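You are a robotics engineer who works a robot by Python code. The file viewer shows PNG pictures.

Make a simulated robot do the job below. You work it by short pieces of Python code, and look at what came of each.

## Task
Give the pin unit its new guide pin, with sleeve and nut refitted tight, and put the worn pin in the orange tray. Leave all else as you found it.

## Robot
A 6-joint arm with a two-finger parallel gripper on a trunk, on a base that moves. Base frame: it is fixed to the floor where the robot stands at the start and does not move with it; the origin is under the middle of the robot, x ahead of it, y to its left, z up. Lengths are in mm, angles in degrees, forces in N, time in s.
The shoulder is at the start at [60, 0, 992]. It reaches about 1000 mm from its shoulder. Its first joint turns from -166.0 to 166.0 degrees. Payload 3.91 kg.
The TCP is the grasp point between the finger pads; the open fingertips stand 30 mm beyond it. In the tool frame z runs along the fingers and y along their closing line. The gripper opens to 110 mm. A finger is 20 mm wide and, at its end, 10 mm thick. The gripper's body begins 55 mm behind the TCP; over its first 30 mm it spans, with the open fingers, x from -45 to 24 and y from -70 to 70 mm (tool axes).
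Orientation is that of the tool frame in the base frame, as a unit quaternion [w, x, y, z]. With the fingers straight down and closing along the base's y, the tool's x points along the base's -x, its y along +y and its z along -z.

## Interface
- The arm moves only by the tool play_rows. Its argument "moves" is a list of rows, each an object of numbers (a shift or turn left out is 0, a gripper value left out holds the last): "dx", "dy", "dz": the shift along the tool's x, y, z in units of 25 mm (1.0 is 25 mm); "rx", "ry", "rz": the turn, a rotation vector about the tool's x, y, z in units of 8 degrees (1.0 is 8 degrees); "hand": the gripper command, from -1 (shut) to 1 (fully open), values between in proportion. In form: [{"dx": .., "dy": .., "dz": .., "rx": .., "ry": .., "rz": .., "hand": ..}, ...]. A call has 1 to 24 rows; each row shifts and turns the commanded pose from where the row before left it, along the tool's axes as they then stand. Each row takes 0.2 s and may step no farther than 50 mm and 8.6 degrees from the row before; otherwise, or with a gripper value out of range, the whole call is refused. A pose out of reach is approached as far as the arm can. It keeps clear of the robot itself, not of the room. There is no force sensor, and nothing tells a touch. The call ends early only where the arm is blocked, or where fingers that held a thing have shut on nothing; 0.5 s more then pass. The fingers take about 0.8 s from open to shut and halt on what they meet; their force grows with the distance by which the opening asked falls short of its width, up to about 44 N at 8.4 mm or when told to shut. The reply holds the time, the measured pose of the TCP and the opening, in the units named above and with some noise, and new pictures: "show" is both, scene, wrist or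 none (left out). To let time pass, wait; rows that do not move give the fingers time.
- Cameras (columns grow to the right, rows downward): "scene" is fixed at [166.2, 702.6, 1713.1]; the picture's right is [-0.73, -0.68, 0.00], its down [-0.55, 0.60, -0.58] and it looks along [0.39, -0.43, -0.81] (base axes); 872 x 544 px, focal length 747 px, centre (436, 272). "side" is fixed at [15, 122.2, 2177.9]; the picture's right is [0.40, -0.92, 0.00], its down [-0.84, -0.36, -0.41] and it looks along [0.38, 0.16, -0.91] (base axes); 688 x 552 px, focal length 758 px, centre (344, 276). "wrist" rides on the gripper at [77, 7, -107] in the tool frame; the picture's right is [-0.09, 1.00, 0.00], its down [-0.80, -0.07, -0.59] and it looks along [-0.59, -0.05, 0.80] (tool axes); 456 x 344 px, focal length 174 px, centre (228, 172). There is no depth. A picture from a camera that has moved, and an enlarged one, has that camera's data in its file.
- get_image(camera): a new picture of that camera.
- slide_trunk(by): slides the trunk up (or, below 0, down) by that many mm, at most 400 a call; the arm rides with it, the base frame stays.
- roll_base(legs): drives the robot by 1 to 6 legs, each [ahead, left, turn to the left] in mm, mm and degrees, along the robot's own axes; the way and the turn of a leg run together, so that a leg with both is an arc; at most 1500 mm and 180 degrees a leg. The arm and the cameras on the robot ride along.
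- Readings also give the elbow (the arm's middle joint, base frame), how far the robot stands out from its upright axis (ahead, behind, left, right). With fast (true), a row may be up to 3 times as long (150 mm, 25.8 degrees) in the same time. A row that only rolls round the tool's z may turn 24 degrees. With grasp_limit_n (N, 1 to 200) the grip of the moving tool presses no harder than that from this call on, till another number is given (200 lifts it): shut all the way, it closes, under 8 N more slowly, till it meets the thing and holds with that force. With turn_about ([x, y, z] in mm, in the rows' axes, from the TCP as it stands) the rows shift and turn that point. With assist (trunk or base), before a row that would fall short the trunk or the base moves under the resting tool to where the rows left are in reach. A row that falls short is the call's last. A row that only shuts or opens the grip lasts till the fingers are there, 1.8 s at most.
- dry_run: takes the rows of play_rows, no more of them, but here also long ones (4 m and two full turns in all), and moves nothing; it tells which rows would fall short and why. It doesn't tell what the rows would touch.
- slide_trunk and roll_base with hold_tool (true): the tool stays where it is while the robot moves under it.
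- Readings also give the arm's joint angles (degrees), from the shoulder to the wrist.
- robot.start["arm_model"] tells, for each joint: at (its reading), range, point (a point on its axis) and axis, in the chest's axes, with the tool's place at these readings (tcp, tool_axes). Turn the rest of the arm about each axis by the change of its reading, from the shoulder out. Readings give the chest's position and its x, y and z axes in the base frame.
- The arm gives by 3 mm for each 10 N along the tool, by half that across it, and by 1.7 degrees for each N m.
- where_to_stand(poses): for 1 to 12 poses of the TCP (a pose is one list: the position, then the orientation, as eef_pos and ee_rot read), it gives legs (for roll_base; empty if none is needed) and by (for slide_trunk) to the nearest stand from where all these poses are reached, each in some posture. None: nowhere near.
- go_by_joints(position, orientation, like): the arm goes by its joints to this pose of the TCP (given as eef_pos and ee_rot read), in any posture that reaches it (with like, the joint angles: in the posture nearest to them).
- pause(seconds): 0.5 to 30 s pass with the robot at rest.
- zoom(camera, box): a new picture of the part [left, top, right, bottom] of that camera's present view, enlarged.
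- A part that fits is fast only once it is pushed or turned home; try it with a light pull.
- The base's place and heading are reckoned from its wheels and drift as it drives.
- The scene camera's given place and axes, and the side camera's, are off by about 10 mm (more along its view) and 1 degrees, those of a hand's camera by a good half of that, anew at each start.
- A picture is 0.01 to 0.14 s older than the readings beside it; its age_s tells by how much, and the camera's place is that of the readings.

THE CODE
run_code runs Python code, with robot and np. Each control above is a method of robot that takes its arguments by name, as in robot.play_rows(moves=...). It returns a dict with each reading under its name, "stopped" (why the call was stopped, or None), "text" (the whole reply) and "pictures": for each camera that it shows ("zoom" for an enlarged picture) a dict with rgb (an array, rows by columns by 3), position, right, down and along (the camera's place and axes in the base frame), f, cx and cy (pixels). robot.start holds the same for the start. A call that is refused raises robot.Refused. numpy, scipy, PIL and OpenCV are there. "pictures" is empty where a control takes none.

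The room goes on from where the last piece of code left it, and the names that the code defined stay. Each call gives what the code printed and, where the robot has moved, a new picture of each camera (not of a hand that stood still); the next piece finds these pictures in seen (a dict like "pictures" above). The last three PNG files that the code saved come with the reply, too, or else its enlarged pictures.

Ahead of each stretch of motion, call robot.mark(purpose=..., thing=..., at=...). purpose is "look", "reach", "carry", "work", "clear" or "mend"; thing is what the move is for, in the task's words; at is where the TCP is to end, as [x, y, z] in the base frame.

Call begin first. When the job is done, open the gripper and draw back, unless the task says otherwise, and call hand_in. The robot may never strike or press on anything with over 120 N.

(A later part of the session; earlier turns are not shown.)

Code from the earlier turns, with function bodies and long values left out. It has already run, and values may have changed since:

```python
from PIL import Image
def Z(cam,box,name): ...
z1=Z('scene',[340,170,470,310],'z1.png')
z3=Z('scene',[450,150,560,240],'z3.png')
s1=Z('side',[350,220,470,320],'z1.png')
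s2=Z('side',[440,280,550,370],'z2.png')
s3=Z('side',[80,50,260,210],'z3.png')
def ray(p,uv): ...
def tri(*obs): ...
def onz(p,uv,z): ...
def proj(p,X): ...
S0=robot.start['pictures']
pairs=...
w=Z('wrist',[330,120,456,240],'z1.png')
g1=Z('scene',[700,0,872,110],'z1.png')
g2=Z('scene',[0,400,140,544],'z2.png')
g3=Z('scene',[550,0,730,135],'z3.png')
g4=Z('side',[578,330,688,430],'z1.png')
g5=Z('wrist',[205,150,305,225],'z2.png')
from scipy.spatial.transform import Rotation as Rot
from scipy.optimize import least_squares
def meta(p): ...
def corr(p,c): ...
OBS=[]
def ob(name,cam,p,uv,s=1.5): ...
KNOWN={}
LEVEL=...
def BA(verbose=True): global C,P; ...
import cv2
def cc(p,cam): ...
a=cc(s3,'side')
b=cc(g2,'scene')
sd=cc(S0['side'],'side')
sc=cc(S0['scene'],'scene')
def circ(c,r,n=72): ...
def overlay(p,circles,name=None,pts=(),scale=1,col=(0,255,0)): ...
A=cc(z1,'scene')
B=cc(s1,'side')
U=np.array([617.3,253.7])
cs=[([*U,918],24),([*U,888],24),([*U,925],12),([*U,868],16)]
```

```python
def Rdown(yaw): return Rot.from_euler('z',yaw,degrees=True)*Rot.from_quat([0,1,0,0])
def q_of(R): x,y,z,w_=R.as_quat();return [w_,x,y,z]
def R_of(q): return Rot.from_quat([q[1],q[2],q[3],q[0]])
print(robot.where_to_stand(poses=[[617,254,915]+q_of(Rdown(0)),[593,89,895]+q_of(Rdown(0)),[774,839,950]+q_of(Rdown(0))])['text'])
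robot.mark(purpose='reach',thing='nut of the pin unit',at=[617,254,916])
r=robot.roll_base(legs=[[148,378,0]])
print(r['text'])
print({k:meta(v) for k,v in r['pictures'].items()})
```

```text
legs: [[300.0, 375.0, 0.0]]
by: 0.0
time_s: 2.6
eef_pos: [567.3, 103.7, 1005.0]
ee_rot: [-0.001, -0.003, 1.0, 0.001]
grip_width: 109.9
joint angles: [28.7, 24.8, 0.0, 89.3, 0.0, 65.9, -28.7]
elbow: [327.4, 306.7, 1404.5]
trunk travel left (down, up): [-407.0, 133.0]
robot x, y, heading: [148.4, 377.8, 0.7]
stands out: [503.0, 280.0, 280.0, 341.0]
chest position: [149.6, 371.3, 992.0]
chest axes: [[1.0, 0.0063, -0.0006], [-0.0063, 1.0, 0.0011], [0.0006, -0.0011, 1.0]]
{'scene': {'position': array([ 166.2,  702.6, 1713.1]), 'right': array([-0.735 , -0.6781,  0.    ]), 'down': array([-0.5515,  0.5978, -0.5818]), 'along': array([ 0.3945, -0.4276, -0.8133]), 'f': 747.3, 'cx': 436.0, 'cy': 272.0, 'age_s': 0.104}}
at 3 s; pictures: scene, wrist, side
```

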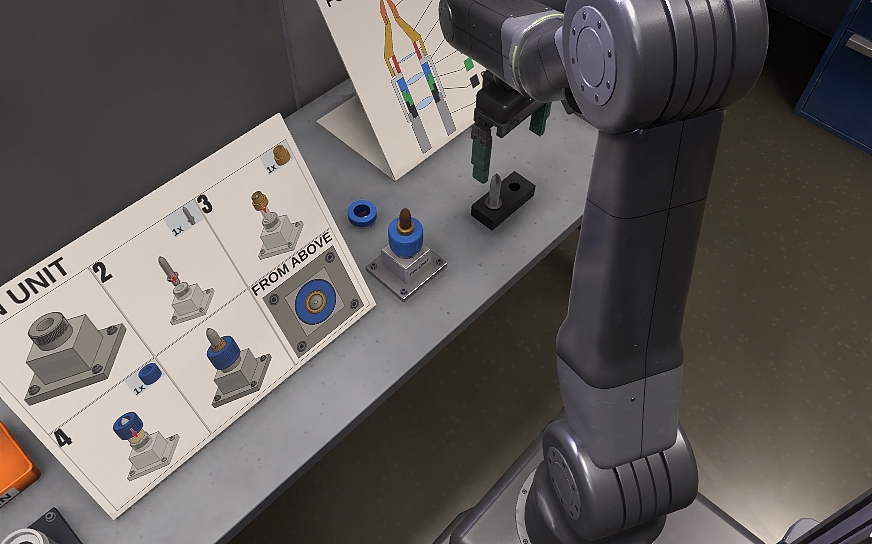

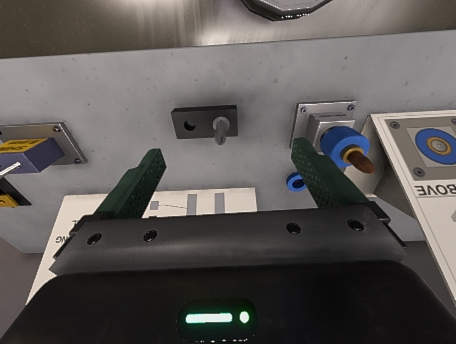

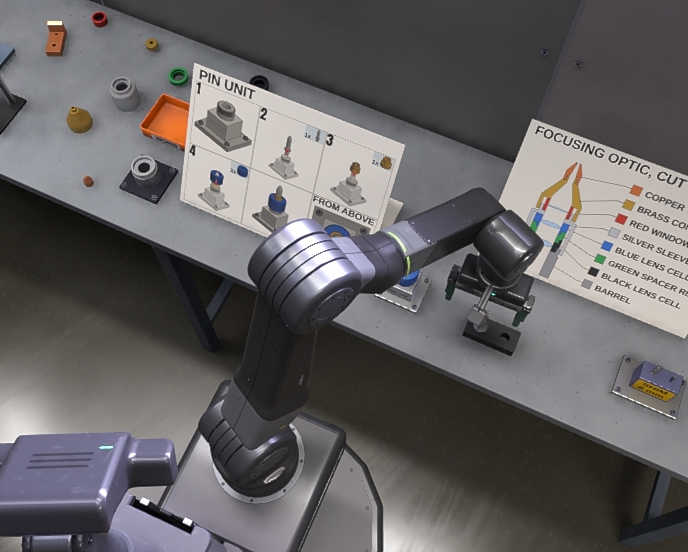

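```python
def Zs(cam,box,name,scale=2):
    r=robot.zoom(camera=cam,box=box);p=r['pictures']['zoom']
    if name:
        im=Image.fromarray(p['rgb']);im.resize((int(im.width*scale),int(im.height*scale)),Image.BICUBIC).save(name)
    return p
w1=Zs('wrist',[166,95,246,155],'z1.png')
w2=Zs('wrist',[280,95,390,178],'z2.png')
c1=Zs('scene',[450,70,590,190],'z3.png',1)
print(meta(w1),meta(w2))
for i in range(3):
    r=robot.get_image(camera='wrist');print(r['text'],meta(r['pictures']['wrist']))
```

```text
{'position': array([ 490.5,  111. , 1113.1]), 'right': array([0.0812, 0.9967, 0.0016]), 'down': array([ 0.8017, -0.0663,  0.594 ]), 'along': array([ 0.5922, -0.0469, -0.8045]), 'f': 990.9, 'cx': 353.4, 'cy': 439.9, 'age_s': 0.093} {'position': array([ 490.5,  111. , 1113.1]), 'right': array([0.0812, 0.9967, 0.0016]), 'down': array([ 0.8017, -0.0663,  0.594 ]), 'along': array([ 0.5922, -0.0469, -0.8045]), 'f': 720.5, 'cx': -215.5, 'cy': 319.1, 'age_s': 0.093}
taken {'position': array([ 490.5,  111. , 1113.1]), 'right': array([0.0812, 0.9967, 0.0016]), 'down': array([ 0.8017, -0.0663,  0.594 ]), 'along': array([ 0.5922, -0.0469, -0.8045]), 'f': 173.8, 'cx': 228.0, 'cy': 172.0, 'age_s': 0.093}
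taken {'position': array([ 490.5,  111. , 1113.1]), 'right': array([0.0812, 0.9967, 0.0016]), 'down': array([ 0.8017, -0.0663,  0.594 ]), 'along': array([ 0.5922, -0.0469, -0.8045]), 'f': 173.8, 'cx': 228.0, 'cy': 172.0, 'age_s': 0.093}
taken {'position': array([ 490.5,  111. , 1113.1]), 'right': array([0.0812, 0.9967, 0.0016]), 'down': array([ 0.8017, -0.0663,  0.594 ]), 'along': array([ 0.5922, -0.0469, -0.8045]), 'f': 173.8, 'cx': 228.0, 'cy': 172.0, 'age_s': 0.093}
at 3 s; pictures: z1.png, z2.png, z3.png
```

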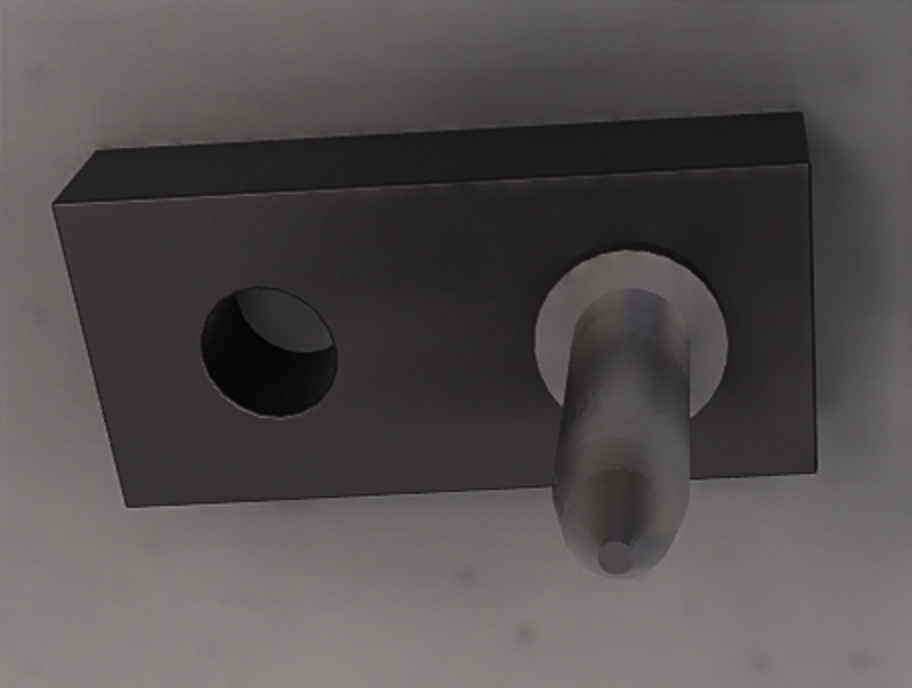

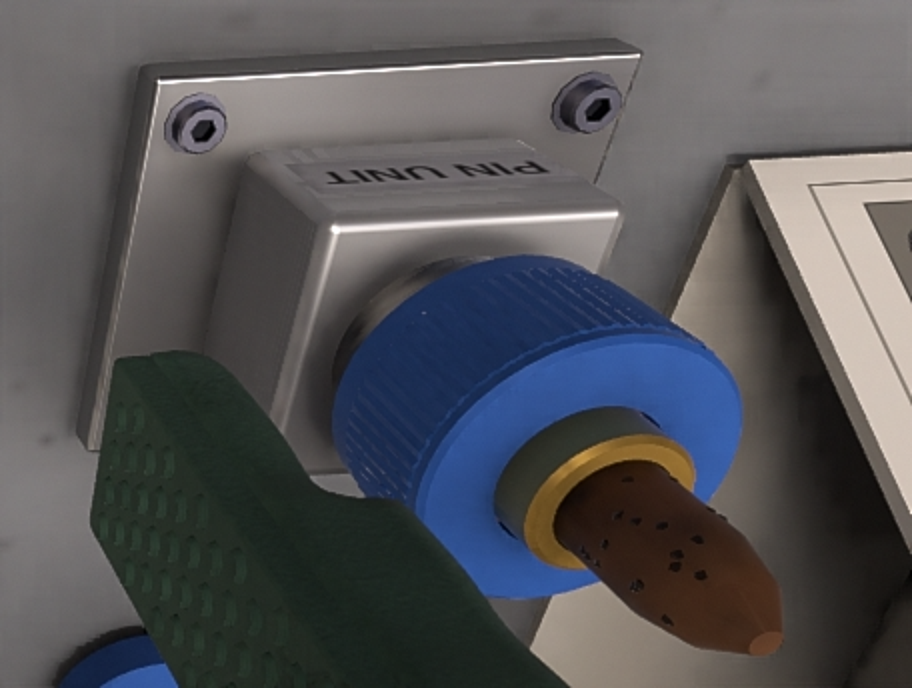

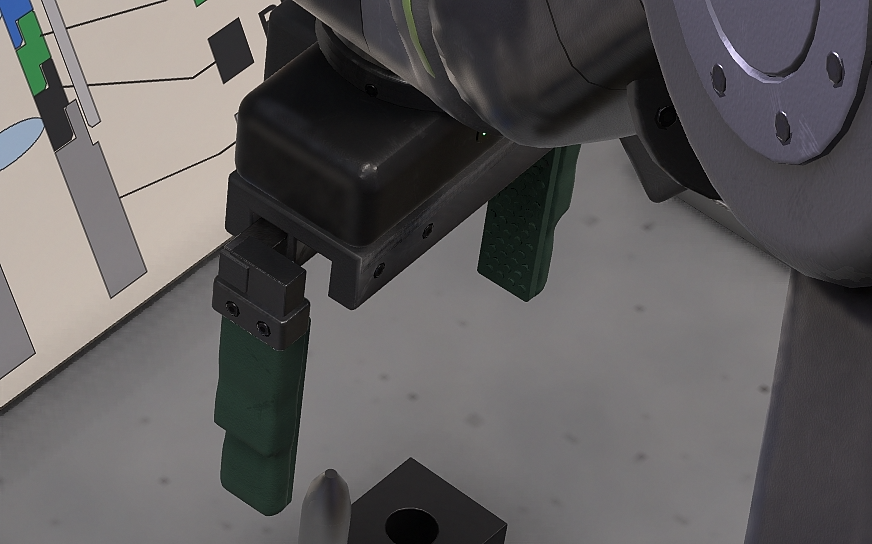

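```python
def obw(p,d,s=1.5,sc=2):
    for n,uv in d.items(): ob(n,'wrist',p,np.array(uv)/sc,s)
obw(w1,{'h -x-y':(53,205),'h -x-y bottom':(97,151),'h -x+y':(808,163),'h -x+y bottom':(803,112),'h +x+y':(817,472),'h +x-y':(127,507),'hole':(269,352),'new tip':(615,558)})
obw(w2,{'screw -x-y':(203,130),'screw -x+y':(598,110),'worn tip':(765,644)})
T=np.array([567.3,103.7,1005.0]);Rt=R_of([-0.001,-0.003,1,0.001])
ob('f4','scene',c1,(502,287),3);KNOWN['f4']=(T+Rt.apply([0,-55,30]),1.0)
ob('f5','scene',c1,(245,503),4);KNOWN['f5']=(T+Rt.apply([0,63,30]),1.5)
BA()
```

```text
cost 17.936906847450942
scene [ 1.24  3.09 -2.71 -0.42  0.65 -0.54] [3.85 3.7  3.43 0.22 0.21 0.12]
side [ 2.45  1.71 -9.75  0.73 -0.21 -0.56] [5.62 6.12 2.8  0.25 0.23 0.11]
wrist [-1.46 -3.76  6.33 -0.16  0.25 -0.23] [1.12 1.1  1.63 0.24 0.13 0.08]
card bl [612.  756.5 823.8] [2.4 2.5 4. ] [('scene', [-0.3, 0.7]), ('side', [0.1, 0.3]), ('scene', [0.4, -0.7]), ('side', [-0.1, -0.4])]
card br [603.7 334.9 816.3] [2.7 2.  4.9] [('scene', [-0.5, -0.5]), ('side', [-0.3, 1.0])]
card tr [ 754.4  330.9 1084.3] [3.  1.8 3.4] [('scene', [-0.4, -0.4]), ('side', [-0.1, 0.9])]
card2 bl [745.1 148.6 827.1] [3.  2.3 4.7] [('scene', [0.3, 0.2]), ('side', [0.1, -0.4])]
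f1 [ 417.9 -207.   974.3] [1.1 1.3 1.3] [('scene', [0.8, -0.9])]
f2 [ 417.6 -326.   974.8] [0.8 0.9 0.9] [('scene', [-0.5, -0.8]), ('wrist', [1.2, -0.2])]
f3 [ 417.6 -215.1  974.7] [0.9 1.  1. ] [('wrist', [-0.5, 0.3])]
f4 [567.8  48.4 975.3] [0.8 0.9 0.9] [('scene', [-0.2, 1.6])]
f5 [567.5 168.  974.6] [1.2 1.3 1.3] [('scene', [2.7, -1.4])]
h +x+y [615.1 116.6 841.2] [1.1 1.2 1.8] [('scene', [-0.2, -0.1]), ('side', [-0.4, -0.3]), ('wrist', [-0.5, -0.4])]
h +x-y [613.   16.4 841.2] [1.1 1.2 1.7] [('scene', [0.1, 0.3]), ('side', [1.5, -0.2]), ('wrist', [0.9, -0.3]), ('wrist', [0.7, -0.3])]
h -x+y [571.4 117.4 841.2] [1.1 1.2 1.7] [('scene', [0.1, -0.2]), ('side', [-0.2, -0.3]), ('wrist', [-0.0, 0.1]), ('wrist', [-0.0, -0.2])]
h -x+y bottom [571.2 117.7 818.3] [1.1 1.2 1.8] [('scene', [-0.2, -0.2]), ('side', [-0.7, -0.2]), ('wrist', [-1.3, -0.7]), ('wrist', [-0.2, -0.2])]
h -x-y [569.4  17.2 841. ] [1.1 1.2 1.7] [('scene', [-0.3, 0.7]), ('side', [1.8, 0.6]), ('wrist', [4.7, 0.8]), ('wrist', [-0.1, 0.4])]
h -x-y bottom [569.1  17.5 817.8] [1.1 1.2 1.8] [('scene', [-0.8, -1.8]), ('side', [-0.6, 1.0]), ('wrist', [0.7, -0.6]), ('wrist', [-0.1, -0.2])]
hole [591.4  41.9 841.6] [1.1 1.2 1.7] [('scene', [0.3, 1.1]), ('side', [0.7, -0.1]), ('wrist', [-0.8, -0.0]), ('wrist', [0.5, 0.4])]
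lens [732.  236.2 835.6] [1.5 1.4 2.4] [('scene', [0.3, 0.3]), ('side', [0.1, -0.4])]
new tip [592.6  92.2 907.9] [1.1 1.1 1.7] [('scene', [0.1, 0.1]), ('side', [0.1, -0.3]), ('wrist', [0.0, -0.0])]
optic screw [666.3 804.3 832.1] [1.8 2.7 1.8] [('scene', [-0.0, 0.1]), ('side', [0.2, -0.0])]
plate +x+y [657.5 301.3 826.7] [1.4 1.3 1.9] [('scene', [-0.1, 0.1]), ('side', [0.1, 0.1])]
plate -x+y [578.3 303.4 826.7] [1.3 1.3 1.9] [('scene', [-0.4, 0.1]), ('side', [0.2, 0.3])]
plate -x-y [576.2 214.1 826.6] [1.2 1.3 1.9] [('scene', [-0.2, -1.0]), ('side', [-0.6, 0.4])]
screw +x+y [648.6 293.4 832. ] [1.3 1.3 1.8] [('scene', [0.0, -0.3]), ('side', [-0.2, 0.1])]
screw -x+y [586.2 294.9 832.2] [1.2 1.2 1.7] [('scene', [0.0, 0.2]), ('side', [-0.3, -0.6]), ('wrist', [-0.7, -0.5])]
screw -x-y [584.6 222.6 832. ] [1.1 1.2 1.7] [('scene', [0.6, 0.4]), ('side', [0.2, -0.7]), ('wrist', [0.1, -0.0])]
shim +x+y [ 647.2 -184.2  832.1] [1.3 1.3 1.8] [('scene', [0.6, 1.2]), ('side', [-0.6, -0.1]), ('wrist', [-1.1, 2.0])]
shim +x-y [ 645.1 -287.7  832.1] [1.5 1.4 1.8] [('side', [-0.3, -0.0]), ('wrist', [-0.4, 0.2])]
shim -x+y [ 584.8 -182.9  832. ] [1.2 1.3 1.7] [('scene', [-0.0, -0.6]), ('side', [-0.3, -0.0]), ('wrist', [-0.2, -0.4])]
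shim -x-y [ 582.8 -285.9  832. ] [1.4 1.4 1.7] [('scene', [0.1, -0.5]), ('wrist', [0.3, -0.2])]
shim pin [ 614.8 -219.   924.1] [1.3 1.5 2. ] [('scene', [0.0, 0.0]), ('side', [0.0, -0.0])]
worn tip [616.2 257.9 954.8] [1.2 1.1 1.6] [('scene', [0.4, 0.2]), ('side', [-0.5, 0.1]), ('wrist', [-0.2, 0.5])]
at 3 s; pictures: none, as the robot has not moved
```

```python
ST={'p':np.array([567.3,103.7,1005.0]),'R':R_of([-0.001,-0.003,1,0.001]),'yaw':0.0,'w':110.0}
LOG=[]
def yaw_of(R,near=0):
    x=R.apply([1,0,0]);y=np.degrees(np.arctan2(-x[1],-x[0]));return y+360*round((near-y)/360)
def hand(wd): return float(np.clip(wd/55-1,-1,1))
def mkrows(poses,p=None,R=None):
    p=ST['p'].copy() if p is None else np.array(p,float);R=ST['R'] if R is None else R;rows=[]
    for P_,R_,wd in poses:
        d=R.inv().apply(np.array(P_)-p)/25;rv=np.degrees((R.inv()*R_).as_rotvec())/8
        row={k:round(float(v),5) for k,v in zip(('dx','dy','dz','rx','ry','rz'),[*d,*rv]) if abs(v)>2e-5}
        if wd is not None: row['hand']=hand(wd)
        if not row: row={'dx':0}
        rows.append(row);p=np.array(P_,float);R=R_
    return rows
def rep(r):
    R=R_of(r['ee_rot']);z=R.apply([0,0,1])
    print('t',r['time_s'],'pos',r['eef_pos'],'err',(np.array(r['eef_pos'])-ST['p']).round(1),'yaw %.1f (cmd %.1f)'%(yaw_of(R,ST['yaw']),ST['yaw']),'lean',np.degrees(z[:2]).round(2),'w',r['grip_width'],'J',r['joint angles'],'stopped',r['stopped'])
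    LOG.append(({k:v for k,v in r.items() if k not in('pictures','text')},dict(ST)))
def play(poses,yaw_end,**kw):
    rows=mkrows(poses)
    r=robot.play_rows(moves=rows,**kw)
    ST['p']=np.array(poses[-1][0],float);ST['R']=poses[-1][1];ST['yaw']=yaw_end
    for q in poses:
        if q[2] is not None: ST['w']=q[2]
    rep(r);return r
def ease(n,a=0.3):
    t=(np.arange(n*20)+.5)/(n*20);v=np.minimum(1,np.minimum(t,1-t)/a);v=np.sin(v*np.pi/2);s=np.cumsum(v);return (s/s[-1])[19::20]
def path(pts,n,yaw=None,wd=None,rad=25,a=0.3,yawspan=(0,1),wspan=(0,1)):
    P_=[ST['p']]+[np.array(q,float) for q in pts];D=[P_[0]]
    for i in range(1,len(P_)-1):
        u=P_[i-1]-P_[i];v=P_[i+1]-P_[i];lu,lv=np.linalg.norm(u),np.linalg.norm(v)
        A=P_[i]+u/lu*min(rad,lu/2);B=P_[i]+v/lv*min(rad,lv/2)
        for t in np.linspace(0,1,15): D.append((1-t)**2*A+2*t*(1-t)*P_[i]+t*t*B)
    D.append(P_[-1]);D=np.array(D);L=np.r_[0,np.cumsum(np.linalg.norm(np.diff(D,axis=0),axis=1)+1e-9)]
    y0=ST['yaw'];y1=y0 if yaw is None else yaw;out=[]
    for s in ease(n,a):
        X=np.array([np.interp(s*L[-1],L,D[:,k]) for k in range(3)])
        sy=np.clip((s-yawspan[0])/(yawspan[1]-yawspan[0]),0,1);sw=np.clip((s-wspan[0])/(wspan[1]-wspan[0]),0,1)
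        out.append((X,Rdown(y0+(y1-y0)*sy),None if wd is None or sw<=0 else wd))
    return out,y1
U=np.array([616.3,258.0])
ps,y=path([[*U,1000]],23,yaw=-165,wd=72,a=0.18,wspan=(0.3,1))
rows=mkrows(ps);print(max(np.linalg.norm([r.get(k,0) for k in('rx','ry','rz')]) for r in rows)*8)
print(robot.dry_run(moves=rows)['text'])
print(robot.dry_run(moves=mkrows([([*U,1000],Rdown(-165),None),([*U,911],Rdown(-165),None),([*U,911],Rdown(-5),None),([*U,911],Rdown(158),None)]))['text'])
robot.mark(purpose='reach',thing='nut',at=[*U,911])
r=play(ps,y)
```

```text
8.2536
every row is in reach
every row is in reach
t 8.0 pos [615.0, 258.7, 1001.8] err [-1.3  0.7  1.8] yaw -164.7 (cmd -165.0) lean [ 0.02 -0.11] w 71.8 J [7.1, 22.0, 0.0, 93.9, -0.1, 64.0, 158.0] stopped None
at 8 s; pictures: scene, wrist, side
```

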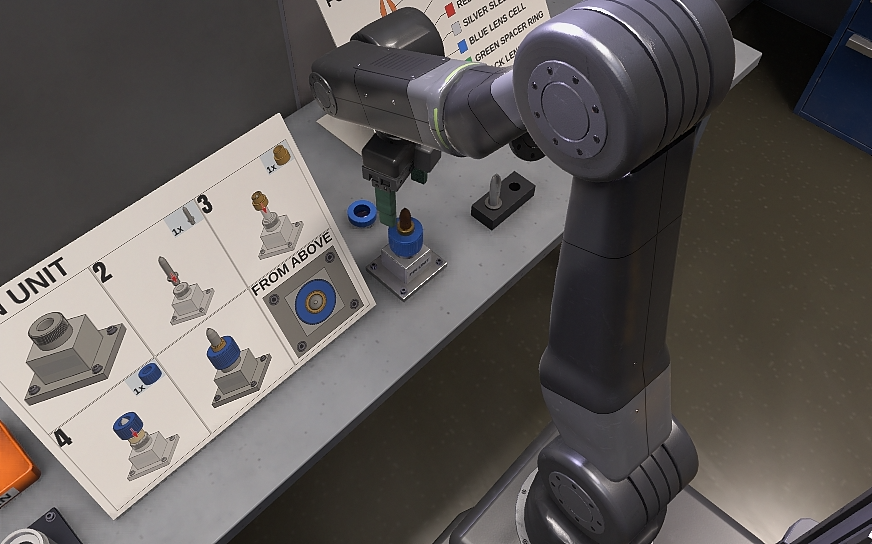

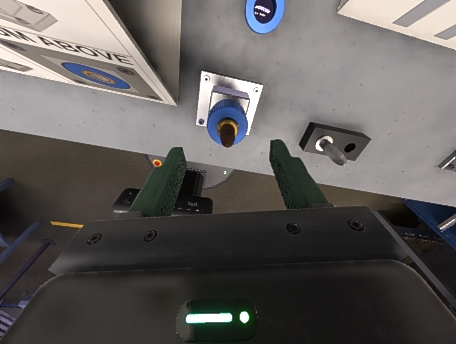

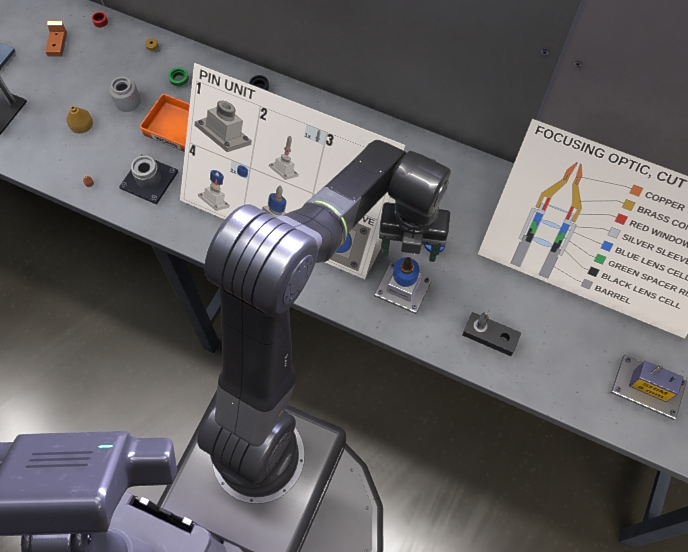

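```python
w3=Zs('wrist',[172,66,284,151],'z1.png')
w4=Zs('wrist',[294,113,376,175],'z2.png')
c2=Zs('side',[360,190,470,315],'z3.png',1.5)
print(meta(w3))
```

```text
{'position': array([ 692.4,  274.7, 1110.4]), 'right': array([ 1.764e-01, -9.843e-01,  3.000e-04]), 'down': array([-0.7917, -0.1417,  0.5943]), 'along': array([-0.5849, -0.1051, -0.8042]), 'f': 703.5, 'cx': 228.0, 'cy': 429.0, 'age_s': 0.101}
at 8 s; pictures: z1.png, z2.png, z3.png
```

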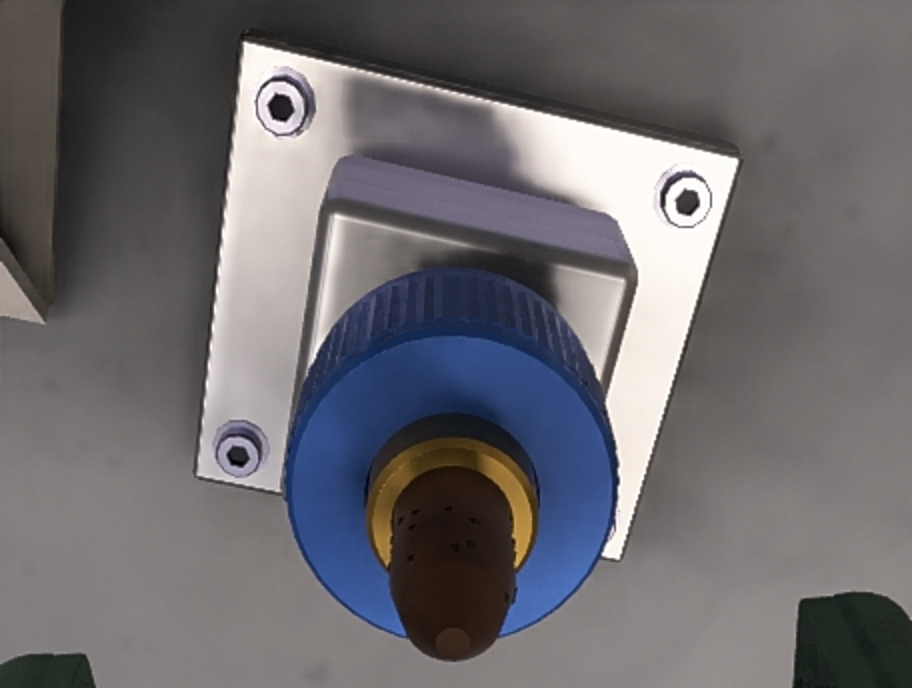

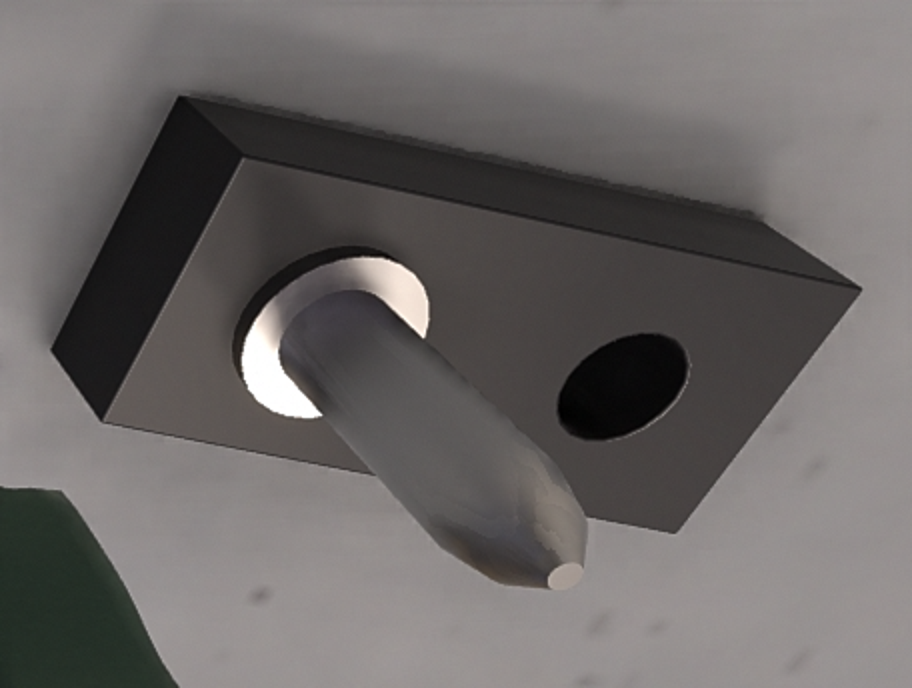

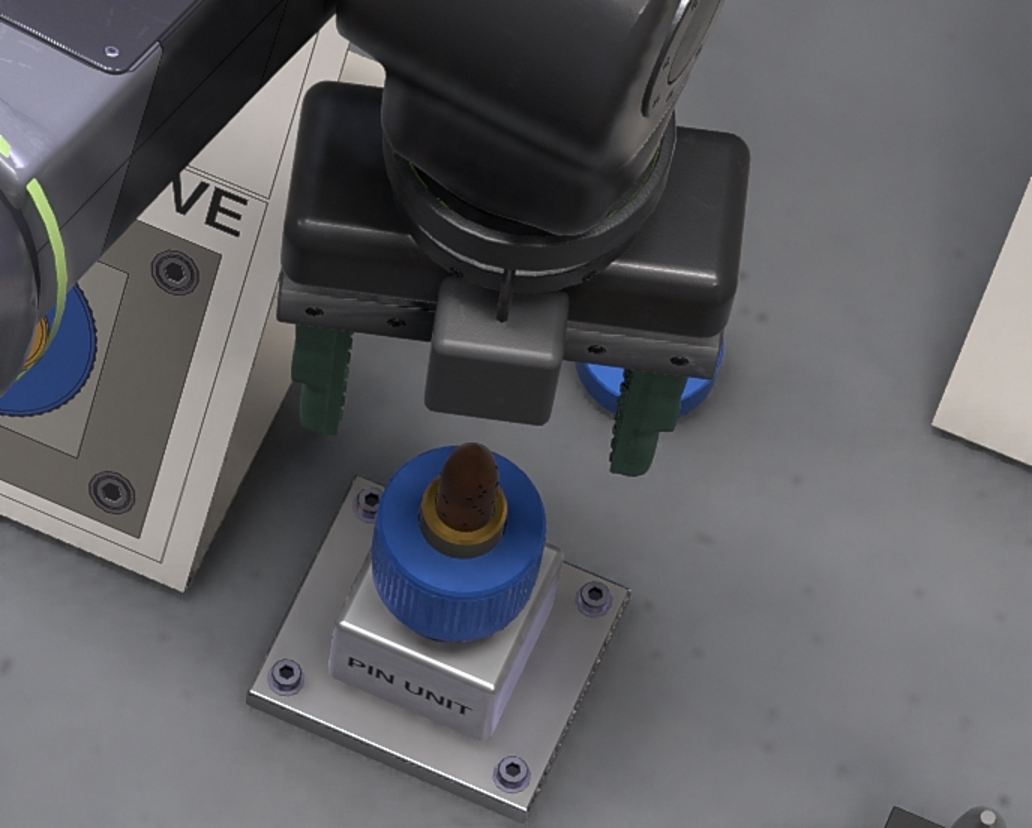

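```python
obw(w3,{'screw +x+y':(281,108),'screw +x-y':(687,202),'screw -x+y':(238,455),'worn tip':(452,642)})
ob('screw +x-y','side',s1,(436,331));LEVEL[0].append('screw +x-y')
obw(w4,{'h +x+y':(244,156),'h +x-y':(861,289),'h -x-y':(677,533),'h -x+y':(103,422),'h -x+y bottom':(52,351),'hole':(624,387),'new tip':(565,576)})
obw(w3,{'card br':(46,323)},3)
OBS[:]=[o for o in OBS if not(o[0]=='h -x-y' and o[1]=='wrist' and o[3][0]==243)]
def BA(verbose=True,show=None):
    global C,P,V
    names=sorted({o[0] for o in OBS});cams=['scene','side','wrist']
    views=sorted({tuple(o[2]['position']) for o in OBS if o[1]=='wrist'})
    x0=[np.concatenate([C[c] for c in cams])]
    for n in names:
        x0.append(KNOWN[n][0] if n in KNOWN else tri(*[(corr(o[2],C[o[1]]),o[3]) for o in OBS if o[0]==n])[0])
    x0.append(np.zeros(6*len(views)));x0=np.concatenate(x0);k=18+3*len(names)
    def un(x): return {c:x[6*i:6*i+6] for i,c in enumerate(cams)},{n:x[18+3*i:21+3*i] for i,n in enumerate(names)},{v:x[k+6*i:k+6*i+6] for i,v in enumerate(views)}
    def res(C,P,V):
        cache={};out=[]
        for n,c,p,uv,s in OBS:
            key=tuple(p['position'])
            if key not in cache: cache[key]=corr(p,C[c]+(V[key] if c=='wrist' else 0))
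            q=dict(cache[key]);q.update(f=p['f'],cx=p['cx'],cy=p['cy']);out.append(proj(q,P[n])-uv)
        return out
    def f(x):
        C,P,V=un(x);r=[]
        for e,o in zip(res(C,P,V),OBS): r+=list(e/o[4]*2)
        for c in cams: r+=list(C[c]/(np.array([10,10,15,1,1,1])*(0.5 if c=='wrist' else 1)))
        for v in views: r+=list(V[v]/np.array([.3,.3,.3,.08,.08,.08]))
        for n,(X,s) in KNOWN.items(): r+=list((P[n]-X)/s)
        for L in LEVEL:
            z=np.array([P[n][2] for n in L]);r+=list((z-z.mean())/0.3)
        return np.array(r)
    sol=least_squares(f,x0,loss='soft_l1',f_scale=2,max_nfev=12);C,P,V=un(sol.x)
    cov=np.linalg.inv(sol.jac.T@sol.jac);sd=un(np.sqrt(np.diag(cov)));E=res(C,P,V)
    print('cost',sol.cost)
    for c in cams: print(c,C[c].round(2),sd[0][c].round(2))
    for v in views: print(np.array(v),V[v].round(2))
    for n in (show or names): print(n,P[n].round(1),sd[1][n].round(1),[(o[1][:2],e.round(1).tolist()) for o,e in zip(OBS,E) if o[0]==n])
BA()
print('screw centre',np.mean([P[n] for n in P if n.startswith('screw')],0))
```

```text
cost 158.7049530163693
scene [ 1.23  3.1  -2.69 -0.43  0.65 -0.54] [2.36 2.15 2.55 0.12 0.12 0.1 ]
side [ 2.33  1.69 -9.87  0.73 -0.23 -0.56] [3.6  3.39 2.75 0.13 0.15 0.1 ]
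wrist [-1.16 -3.76  6.08 -0.09  0.4  -0.3 ] [0.53 0.66 0.86 0.1  0.11 0.1 ]
[ 340.9 -262.1 1112.4] [-0.18  0.03 -0.06 -0.05 -0.11  0.02]
[ 490.5  111.  1113.1] [-0.03  0.03 -0.26  0.01 -0.05  0.02]
[ 692.4  274.7 1110.4] [ 0.44 -0.06  0.14  0.04  0.34 -0.06]
card bl [611.6 756.4 824.8] [1.6 1.7 2.3] [('sc', [-0.3, 0.5]), ('si', [0.3, 0.3]), ('sc', [0.4, -1.6]), ('si', [0.6, -0.5])]
card br [600.4 336.7 824.2] [0.8 0.9 1.9] [('sc', [-0.1, -1.5]), ('si', [-1.3, 0.4]), ('wr', [-2.1, -0.5])]
card tr [ 754.6  331.1 1084.6] [1.6 1.  2. ] [('sc', [-0.8, -0.7]), ('si', [0.2, 0.7])]
card2 bl [745.  148.5 826.9] [1.6 1.2 2.6] [('sc', [0.3, 0.2]), ('si', [0.4, -0.3])]
f1 [ 417.8 -207.3  974.6] [0.9 1.3 1.2] [('sc', [1.8, -3.0])]
f2 [ 417.7 -325.5  974.7] [0.7 0.8 0.8] [('sc', [-2.1, -0.8]), ('wr', [1.7, -0.2])]
f3 [ 417.7 -215.3  974.7] [0.8 0.8 0.9] [('wr', [-1.2, 0.6])]
f4 [567.6  48.7 975. ] [0.6 0.8 0.9] [('sc', [-0.6, 2.5])]
f5 [566.9 166.9 975.1] [1.1 1.2 1.3] [('sc', [6.6, -4.2])]
h +x+y [614.1 117.6 842.4] [0.4 0.5 1.1] [('sc', [0.2, 0.2]), ('si', [-1.7, -0.2]), ('wr', [0.1, -0.4]), ('wr', [0.5, 0.3])]
h +x-y [612.3  17.1 841.8] [0.4 0.5 1.1] [('sc', [0.3, 0.5]), ('si', [1.2, 0.2]), ('wr', [1.5, -0.2]), ('wr', [-0.3, -0.5]), ('wr', [-0.2, -1.0])]
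h -x+y [570.6 118.1 841.9] [0.4 0.5 1.1] [('sc', [0.5, 0.2]), ('si', [-0.7, 0.1]), ('wr', [1.1, 0.2]), ('wr', [-0.2, -0.4]), ('wr', [0.7, -1.7])]
h -x+y bottom [570.5 118.4 819. ] [0.4 0.5 1.2] [('sc', [0.0, 0.4]), ('si', [-1.3, 0.1]), ('wr', [-0.2, -0.5]), ('wr', [-0.2, -0.2]), ('wr', [0.5, -0.5])]
h -x-y [568.3  18.7 843.1] [0.4 0.5 1.1] [('sc', [0.3, -0.3]), ('si', [-0.5, -0.4]), ('wr', [0.2, -0.3]), ('wr', [-1.4, 0.8])]
h -x-y bottom [568.9  17.8 817.5] [0.4 0.5 1.1] [('sc', [-1.6, -1.1]), ('si', [0.1, 1.3]), ('wr', [-0.1, -0.6]), ('wr', [-0.8, 0.4])]
hole [590.8  42.6 842.3] [0.4 0.5 1.1] [('sc', [0.6, 1.0]), ('si', [0.4, 0.0]), ('wr', [0.1, 0.3]), ('wr', [-0.3, 0.4]), ('wr', [-1.1, -0.1])]
lens [731.9 236.4 835.6] [0.8 0.8 1.5] [('sc', [0.0, 0.1]), ('si', [1.4, -0.3])]
new tip [591.6  93.1 909. ] [0.3 0.4 1. ] [('sc', [0.8, 0.1]), ('si', [-1.1, -0.1]), ('wr', [0.7, -0.3]), ('wr', [0.6, 0.3])]
optic screw [666.  804.3 832.5] [1.3 1.9 1.2] [('sc', [-0.1, -0.1]), ('si', [1.0, 0.1])]
plate +x+y [657.3 301.5 826.8] [0.7 0.7 1.3] [('sc', [-0.3, -0.0]), ('si', [1.3, 0.3])]
plate -x+y [578.1 303.7 827. ] [0.6 0.7 1.3] [('sc', [-0.5, -0.1]), ('si', [1.1, 0.4])]
plate -x-y [576.4 214.2 826.1] [0.5 0.6 1.3] [('sc', [-0.7, -0.8]), ('si', [1.0, 0.6])]
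screw +x+y [646.8 295.  835.1] [0.6 0.6 1.3] [('sc', [-0.3, -0.5]), ('si', [-3.8, -1.2]), ('wr', [0.2, 1.7])]
screw +x-y [645.4 222.8 832.9] [0.5 0.5 1.1] [('wr', [-0.5, 0.7]), ('si', [-3.1, 0.0])]
screw -x+y [585.3 295.7 833.6] [0.5 0.7 1.1] [('sc', [0.2, 0.5]), ('si', [-1.5, -0.7]), ('wr', [0.8, -0.0]), ('wr', [1.9, -0.5])]
screw -x-y [584.4 222.9 832.1] [0.5 0.6 1.2] [('sc', [0.2, 0.7]), ('si', [0.8, -0.6]), ('wr', [-1.6, 1.1])]
shim +x+y [ 647.  -183.9  832.2] [0.7 0.7 1.2] [('sc', [0.3, 1.0]), ('si', [0.4, -0.1]), ('wr', [-1.5, 2.0])]
shim +x-y [ 644.9 -287.3  832.1] [0.9 0.8 1.2] [('si', [0.7, -0.1]), ('wr', [-0.7, 0.1])]
shim -x+y [ 584.7 -182.5  832.1] [0.6 0.6 1.1] [('sc', [-0.4, -0.8]), ('si', [0.6, -0.0]), ('wr', [-0.6, -0.4])]
shim -x-y [ 582.9 -285.9  831.8] [0.9 0.8 1.2] [('sc', [-0.3, -1.0]), ('wr', [-0.5, -0.3])]
shim pin [ 614.7 -218.8  924. ] [0.8 0.8 1.2] [('sc', [-0.3, -0.1]), ('si', [1.1, 0.1])]
worn tip [615.5 258.8 955.3] [0.4 0.6 1. ] [('sc', [-0.3, 1.2]), ('si', [-1.7, 0.1]), ('wr', [0.6, 0.7]), ('wr', [5.4, -0.2])]
screw centre [615.45261043 259.09520838 833.39499228]
at 8 s; pictures: none, as the robot has not moved
```

```python
import scipy.optimize as so
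def least_squares(f,x0,**kw): return so.least_squares(f,x0,method='lm',max_nfev=3000)
BA()
print('screw centre',np.mean([P[n] for n in P if n.startswith('screw')],0))
```

```text
cost 51.31114886520469
scene [ 1.28  2.76 -5.33 -0.51  0.62 -0.67] [2.07 1.81 2.2  0.1  0.11 0.09]
side [  2.85   0.95 -10.88   0.7   -0.32  -0.64] [2.86 3.07 2.39 0.12 0.12 0.09]
wrist [ 0.1  -3.55  5.62 -0.05  0.37 -0.33] [0.43 0.6  0.77 0.09 0.08 0.09]
[ 340.9 -262.1 1112.4] [-0.15  0.09 -0.11 -0.1  -0.01 -0.01]
[ 490.5  111.  1113.1] [ 0.02  0.   -0.07  0.06  0.    0.02]
[ 692.4  274.7 1110.4] [ 0.13 -0.11  0.19  0.04  0.02 -0.02]
card bl [609.8 758.9 824.9] [1.4 1.5 2. ] [('sc', [-0.3, 0.7]), ('si', [0.1, 0.3]), ('sc', [0.4, -0.8]), ('si', [-0.1, -0.4])]
card br [600.  337.7 821.3] [0.7 0.7 1.4] [('sc', [0.1, -0.8]), ('si', [-0.9, 1.0]), ('wr', [-0.4, -1.2])]
card tr [ 753.3  333.3 1085.3] [1.4 0.9 1.7] [('sc', [-0.4, -0.4]), ('si', [-0.1, 0.8])]
card2 bl [743.9 151.1 828. ] [1.4 1.  2.4] [('sc', [0.3, 0.2]), ('si', [0.1, -0.4])]
f1 [ 418.1 -206.8  974.1] [0.8 1.2 1.1] [('sc', [0.4, -0.3])]
f2 [ 417.8 -325.6  975. ] [0.7 0.7 0.8] [('sc', [-0.4, -0.4]), ('wr', [0.1, -0.3])]
f3 [ 417.4 -213.6  975.1] [0.7 0.7 0.9] [('wr', [-0.9, 0.1])]
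f4 [568.   48.7 975.2] [0.6 0.8 0.8] [('sc', [0.2, 0.3])]
f5 [567.7 169.1 973.9] [0.9 1.  1.2] [('sc', [1.2, -0.9])]
h +x+y [613.9 118.8 842.5] [0.3 0.3 1. ] [('sc', [0.2, -0.4]), ('si', [-0.3, -0.3]), ('wr', [-0.3, -0.0]), ('wr', [-0.4, -0.0])]
h +x-y [611.9  18.9 842.5] [0.4 0.3 1. ] [('sc', [0.2, 0.6]), ('si', [0.9, -0.1]), ('wr', [1.6, -0.2]), ('wr', [0.4, -0.3]), ('wr', [0.7, -0.3])]
h -x+y [570.2 119.6 842.4] [0.3 0.3 1. ] [('sc', [0.4, -0.5]), ('si', [-0.1, -0.2]), ('wr', [0.4, 0.3]), ('wr', [0.1, -0.4]), ('wr', [-0.1, -0.4])]
h -x+y bottom [570.1 119.8 819.4] [0.3 0.3 1. ] [('sc', [-0.3, -0.1]), ('si', [-0.5, -0.1]), ('wr', [-1.3, -0.5]), ('wr', [-0.1, -0.2]), ('wr', [-0.0, 0.2])]
h -x-y [568.2  19.9 842.8] [0.3 0.4 1. ] [('sc', [-0.2, 0.5]), ('si', [0.5, 0.1]), ('wr', [0.1, -0.1]), ('wr', [0.1, -0.1])]
h -x-y bottom [568.2  19.7 818.7] [0.4 0.4 1. ] [('sc', [-1.1, -1.5]), ('si', [-0.6, 1.1]), ('wr', [0.8, -0.6]), ('wr', [-0.4, -0.2])]
hole [590.5  44.1 842.8] [0.3 0.3 1. ] [('sc', [0.3, 0.9]), ('si', [0.7, -0.2]), ('wr', [-0.4, 0.2]), ('wr', [0.1, 0.7]), ('wr', [-0.5, 0.3])]
lens [730.7 238.7 836.6] [0.6 0.6 1.3] [('sc', [0.3, 0.3]), ('si', [0.1, -0.4])]
new tip [591.5  94.3 909.1] [0.3 0.3 0.9] [('sc', [0.5, 0.0]), ('si', [0.2, -0.3]), ('wr', [0.1, 0.1]), ('wr', [-0.2, -0.1])]
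optic screw [664.1 806.8 833. ] [1.2 1.6 1. ] [('sc', [-0.0, 0.1]), ('si', [0.2, 0.0])]
plate +x+y [656.1 303.6 827.8] [0.6 0.6 1.1] [('sc', [-0.1, 0.1]), ('si', [0.1, 0.1])]
plate -x+y [576.9 305.6 827.9] [0.5 0.5 1.1] [('sc', [-0.4, 0.1]), ('si', [0.2, 0.4])]
plate -x-y [575.  216.3 827.7] [0.5 0.4 1.1] [('sc', [-0.2, -0.9]), ('si', [-0.6, 0.5])]
screw +x+y [647.2 295.8 833. ] [0.5 0.5 1. ] [('sc', [-0.2, -0.1]), ('si', [-0.4, 0.1]), ('wr', [0.4, 0.0])]
screw +x-y [645.5 223.4 832.9] [0.4 0.4 1. ] [('wr', [-0.6, 0.3]), ('si', [0.6, -0.3])]
screw -x+y [584.9 297.1 833.1] [0.5 0.5 1. ] [('sc', [-0.1, 0.4]), ('si', [-0.3, -0.5]), ('wr', [-0.2, -0.3]), ('wr', [0.7, -0.1])]
screw -x-y [583.4 224.7 832.9] [0.4 0.4 1. ] [('sc', [0.6, 0.5]), ('si', [0.4, -0.6]), ('wr', [0.3, 0.1])]
shim +x+y [ 646.6 -181.8  833. ] [0.6 0.5 1. ] [('sc', [0.5, 1.3]), ('si', [-0.4, -0.0]), ('wr', [-0.9, 1.9])]
shim +x-y [ 644.7 -285.2  833. ] [0.8 0.6 1. ] [('si', [-0.1, -0.0]), ('wr', [-0.2, 0.0])]
shim -x+y [ 584.3 -180.6  833. ] [0.6 0.5 1. ] [('sc', [-0.2, -0.5]), ('si', [-0.1, 0.0]), ('wr', [0.0, -0.5])]
shim -x-y [ 582.6 -283.7  832.9] [0.7 0.6 1. ] [('sc', [0.0, -0.6]), ('wr', [0.3, -0.4])]
shim pin [ 614.4 -216.7  925.1] [0.7 0.7 1.1] [('sc', [0.1, 0.1]), ('si', [0.0, -0.1])]
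worn tip [615.3 260.  955.4] [0.4 0.4 0.9] [('sc', [-0.1, 0.8]), ('si', [-0.2, -0.0]), ('wr', [-0.0, 0.5]), ('wr', [0.4, 0.2])]
screw centre [615.2338379  260.21970672 833.00177066]
at 8 s; pictures: none, as the robot has not moved
```

```python
U=np.array([615.25,260.1])
def sync(r,rot=True):
    ST['p']=np.array(r['eef_pos'],float)
    if rot: ST['R']=R_of(r['ee_rot']);ST['yaw']=yaw_of(ST['R'],ST['yaw'])
sync(r,rot=False)
ps,y=path([[*U,912]],7)
r=play(ps,y)
print(r['text'])
w5=Zs('wrist',[140,70,316,203],'z1.png')
c3=Zs('scene',[330,150,490,310],'z2.png',1.3)
overlay(cc(w5,'wrist'),[([*U,910.4],23),([*U,882.5],24),([*U,920],11)],'z1.png',pts=[P['worn tip']],scale=2.5);
```

```text
t 9.7 pos [616.5, 262.3, 911.1] err [ 1.2  2.2 -0.9] yaw -164.7 (cmd -165.0) lean [-0.11 -0.02] w 71.8 J [6.8, 30.4, 0.0, 100.0, -0.1, 49.7, 158.4] stopped None
time_s: 9.7
eef_pos: [616.5, 262.3, 911.1]
ee_rot: [0.0, 0.991, 0.133, -0.001]
grip_width: 71.8
joint angles: [6.8, 30.4, 0.0, 100.0, -0.1, 49.7, 158.4]
elbow: [382.9, 352.4, 1389.6]
joints allow a turn about the tool's z of: [10.0, -330.0]
trunk travel left (down, up): [-407.0, 133.0]
robot x, y, heading: [148.5, 377.9, 0.7]
stands out: [569.0, 280.0, 280.0, 280.0]
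chest position: [149.3, 371.7, 993.4]
chest axes: [[1.0, 0.0064, -0.001], [-0.0064, 1.0, 0.0003], [0.001, -0.0003, 1.0]]
at 10 s; pictures: scene, wrist, side, z2.png, z1.png
```

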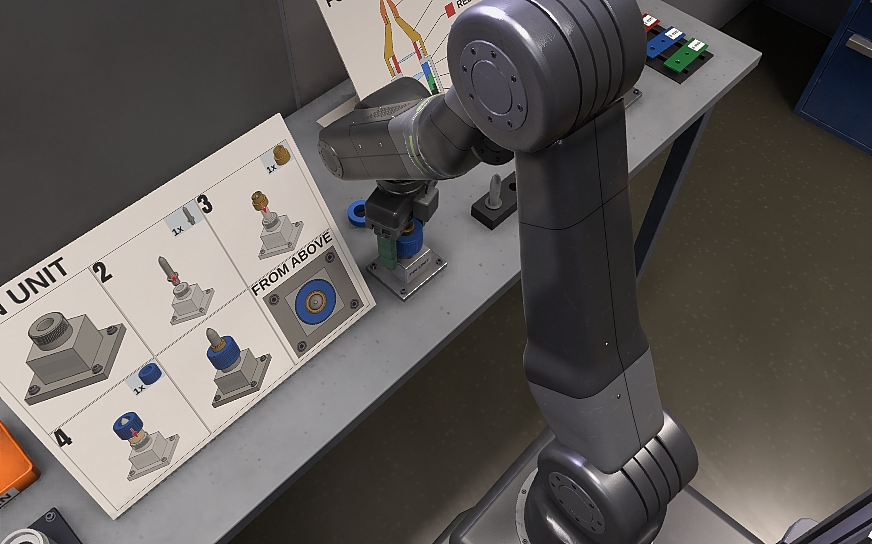

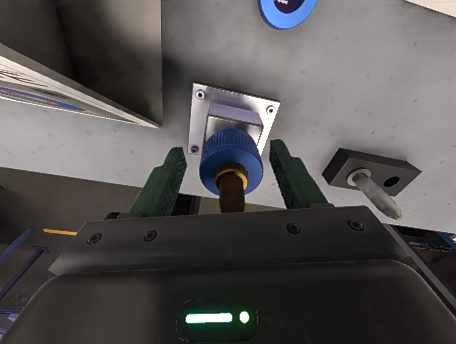

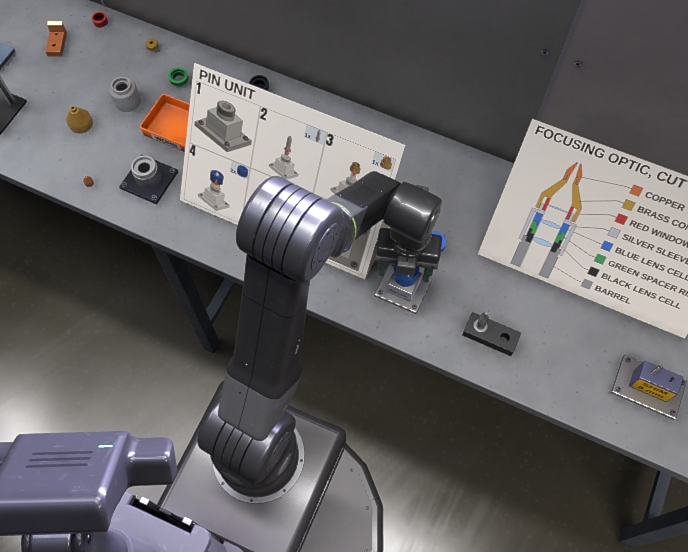

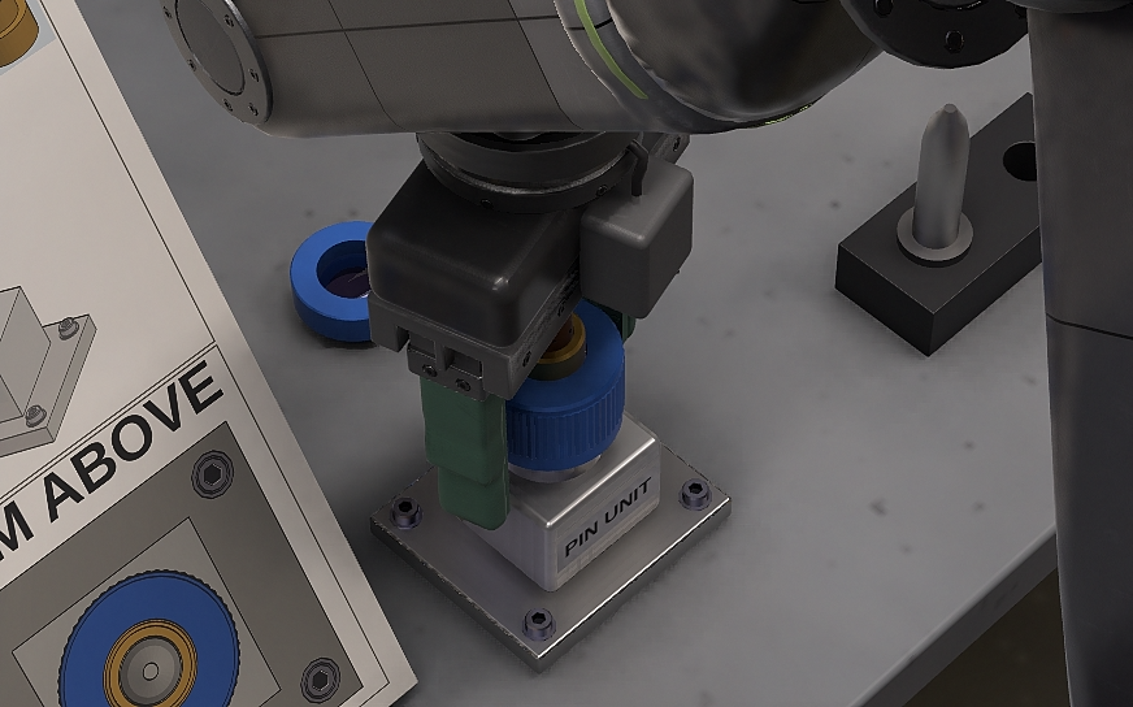

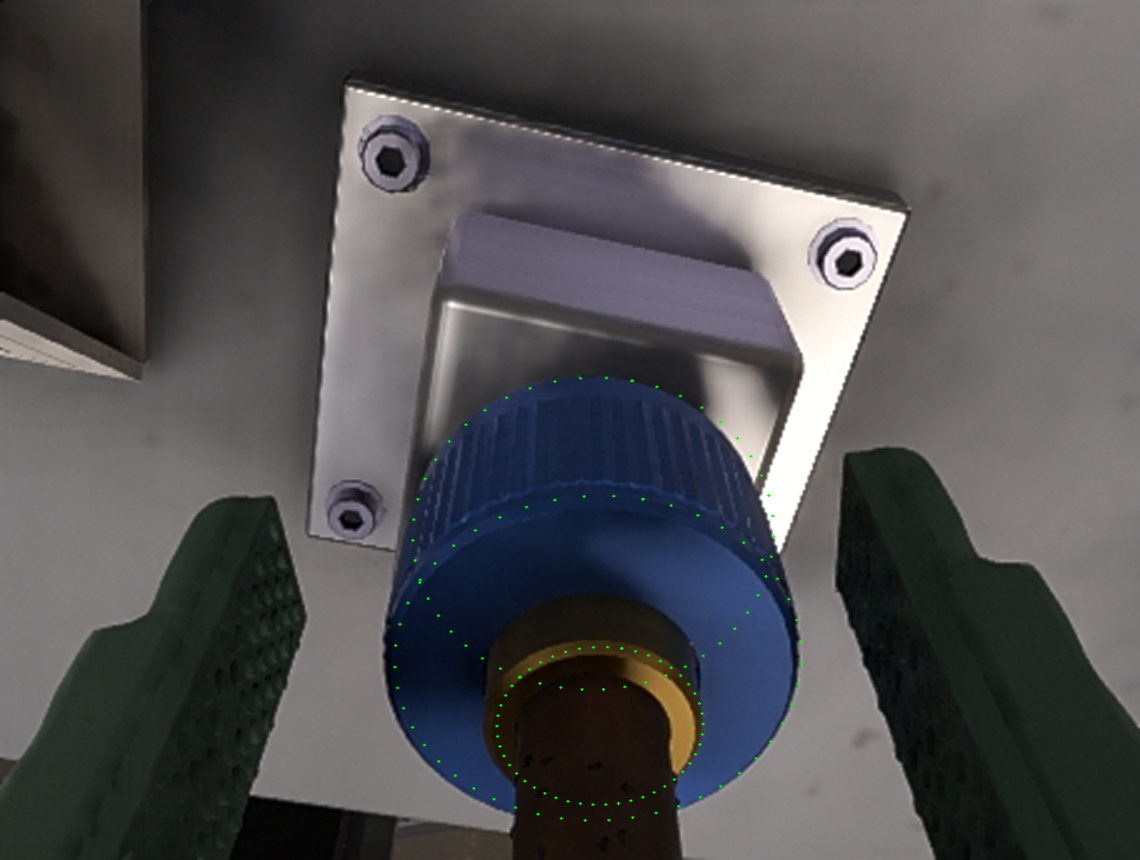

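```python
def tcp_from(p,obs,rr):
    # true TCP shift from known points seen in a wrist picture
    q0=cc(p,'wrist')
    def f(x):
        q=dict(q0);Rr=Rot.from_rotvec(np.radians(x[3:]));T=np.array(rr['eef_pos'])
        q['position']=T+x[:3]+Rr.apply(q0['position']-T)
        for k in('right','down','along'): q[k]=Rr.apply(q0[k])
        return np.concatenate([(proj(q,P[n])-uv)/0.4 for n,uv in obs.items()]+[x[:3]/0.7,x[3:]/0.08])
    s=so.least_squares(f,np.zeros(6));return (np.array(rr['eef_pos'])+s.x[:3]).round(2),s.x.round(2),s.fun.round(1)
print(tcp_from(w5,{'screw +x+y':np.array((390,164))/2.5,'screw +x-y':np.array((849,263))/2.5,'screw -x+y':np.array((351,518))/2.5},r))
for i in range(3):
    rep(robot.pause(seconds=0.5))
```

```text
(array([617.48, 261.78, 911.63]), array([ 0.98, -0.52,  0.53, -0.  ,  0.01,  0.  ]), array([ 0.3, -1.9, -0.6,  0.2,  0.7,  1.9,  1.4, -0.7,  0.8, -0. ,  0.1,
        0. ]))
t 10.2 pos [614.0, 261.2, 913.2] err [-1.2  1.1  1.2] yaw -164.7 (cmd -165.0) lean [-0.1  -0.13] w 71.8 J [6.8, 30.4, 0.0, 99.9, -0.1, 49.7, 158.4] stopped None
t 10.7 pos [614.3, 261.7, 911.3] err [-1.   1.6 -0.7] yaw -164.7 (cmd -165.0) lean [-0.1  -0.13] w 71.8 J [6.8, 30.4, 0.0, 100.1, -0.1, 49.5, 158.4] stopped None
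t 11.2 pos [614.4, 261.8, 911.3] err [-0.9  1.7 -0.7] yaw -164.7 (cmd -165.0) lean [-0.1  -0.13] w 71.8 J [6.8, 30.4, 0.0, 100.1, -0.1, 49.5, 158.4] stopped None
at 11 s; pictures: scene, wrist, side
```

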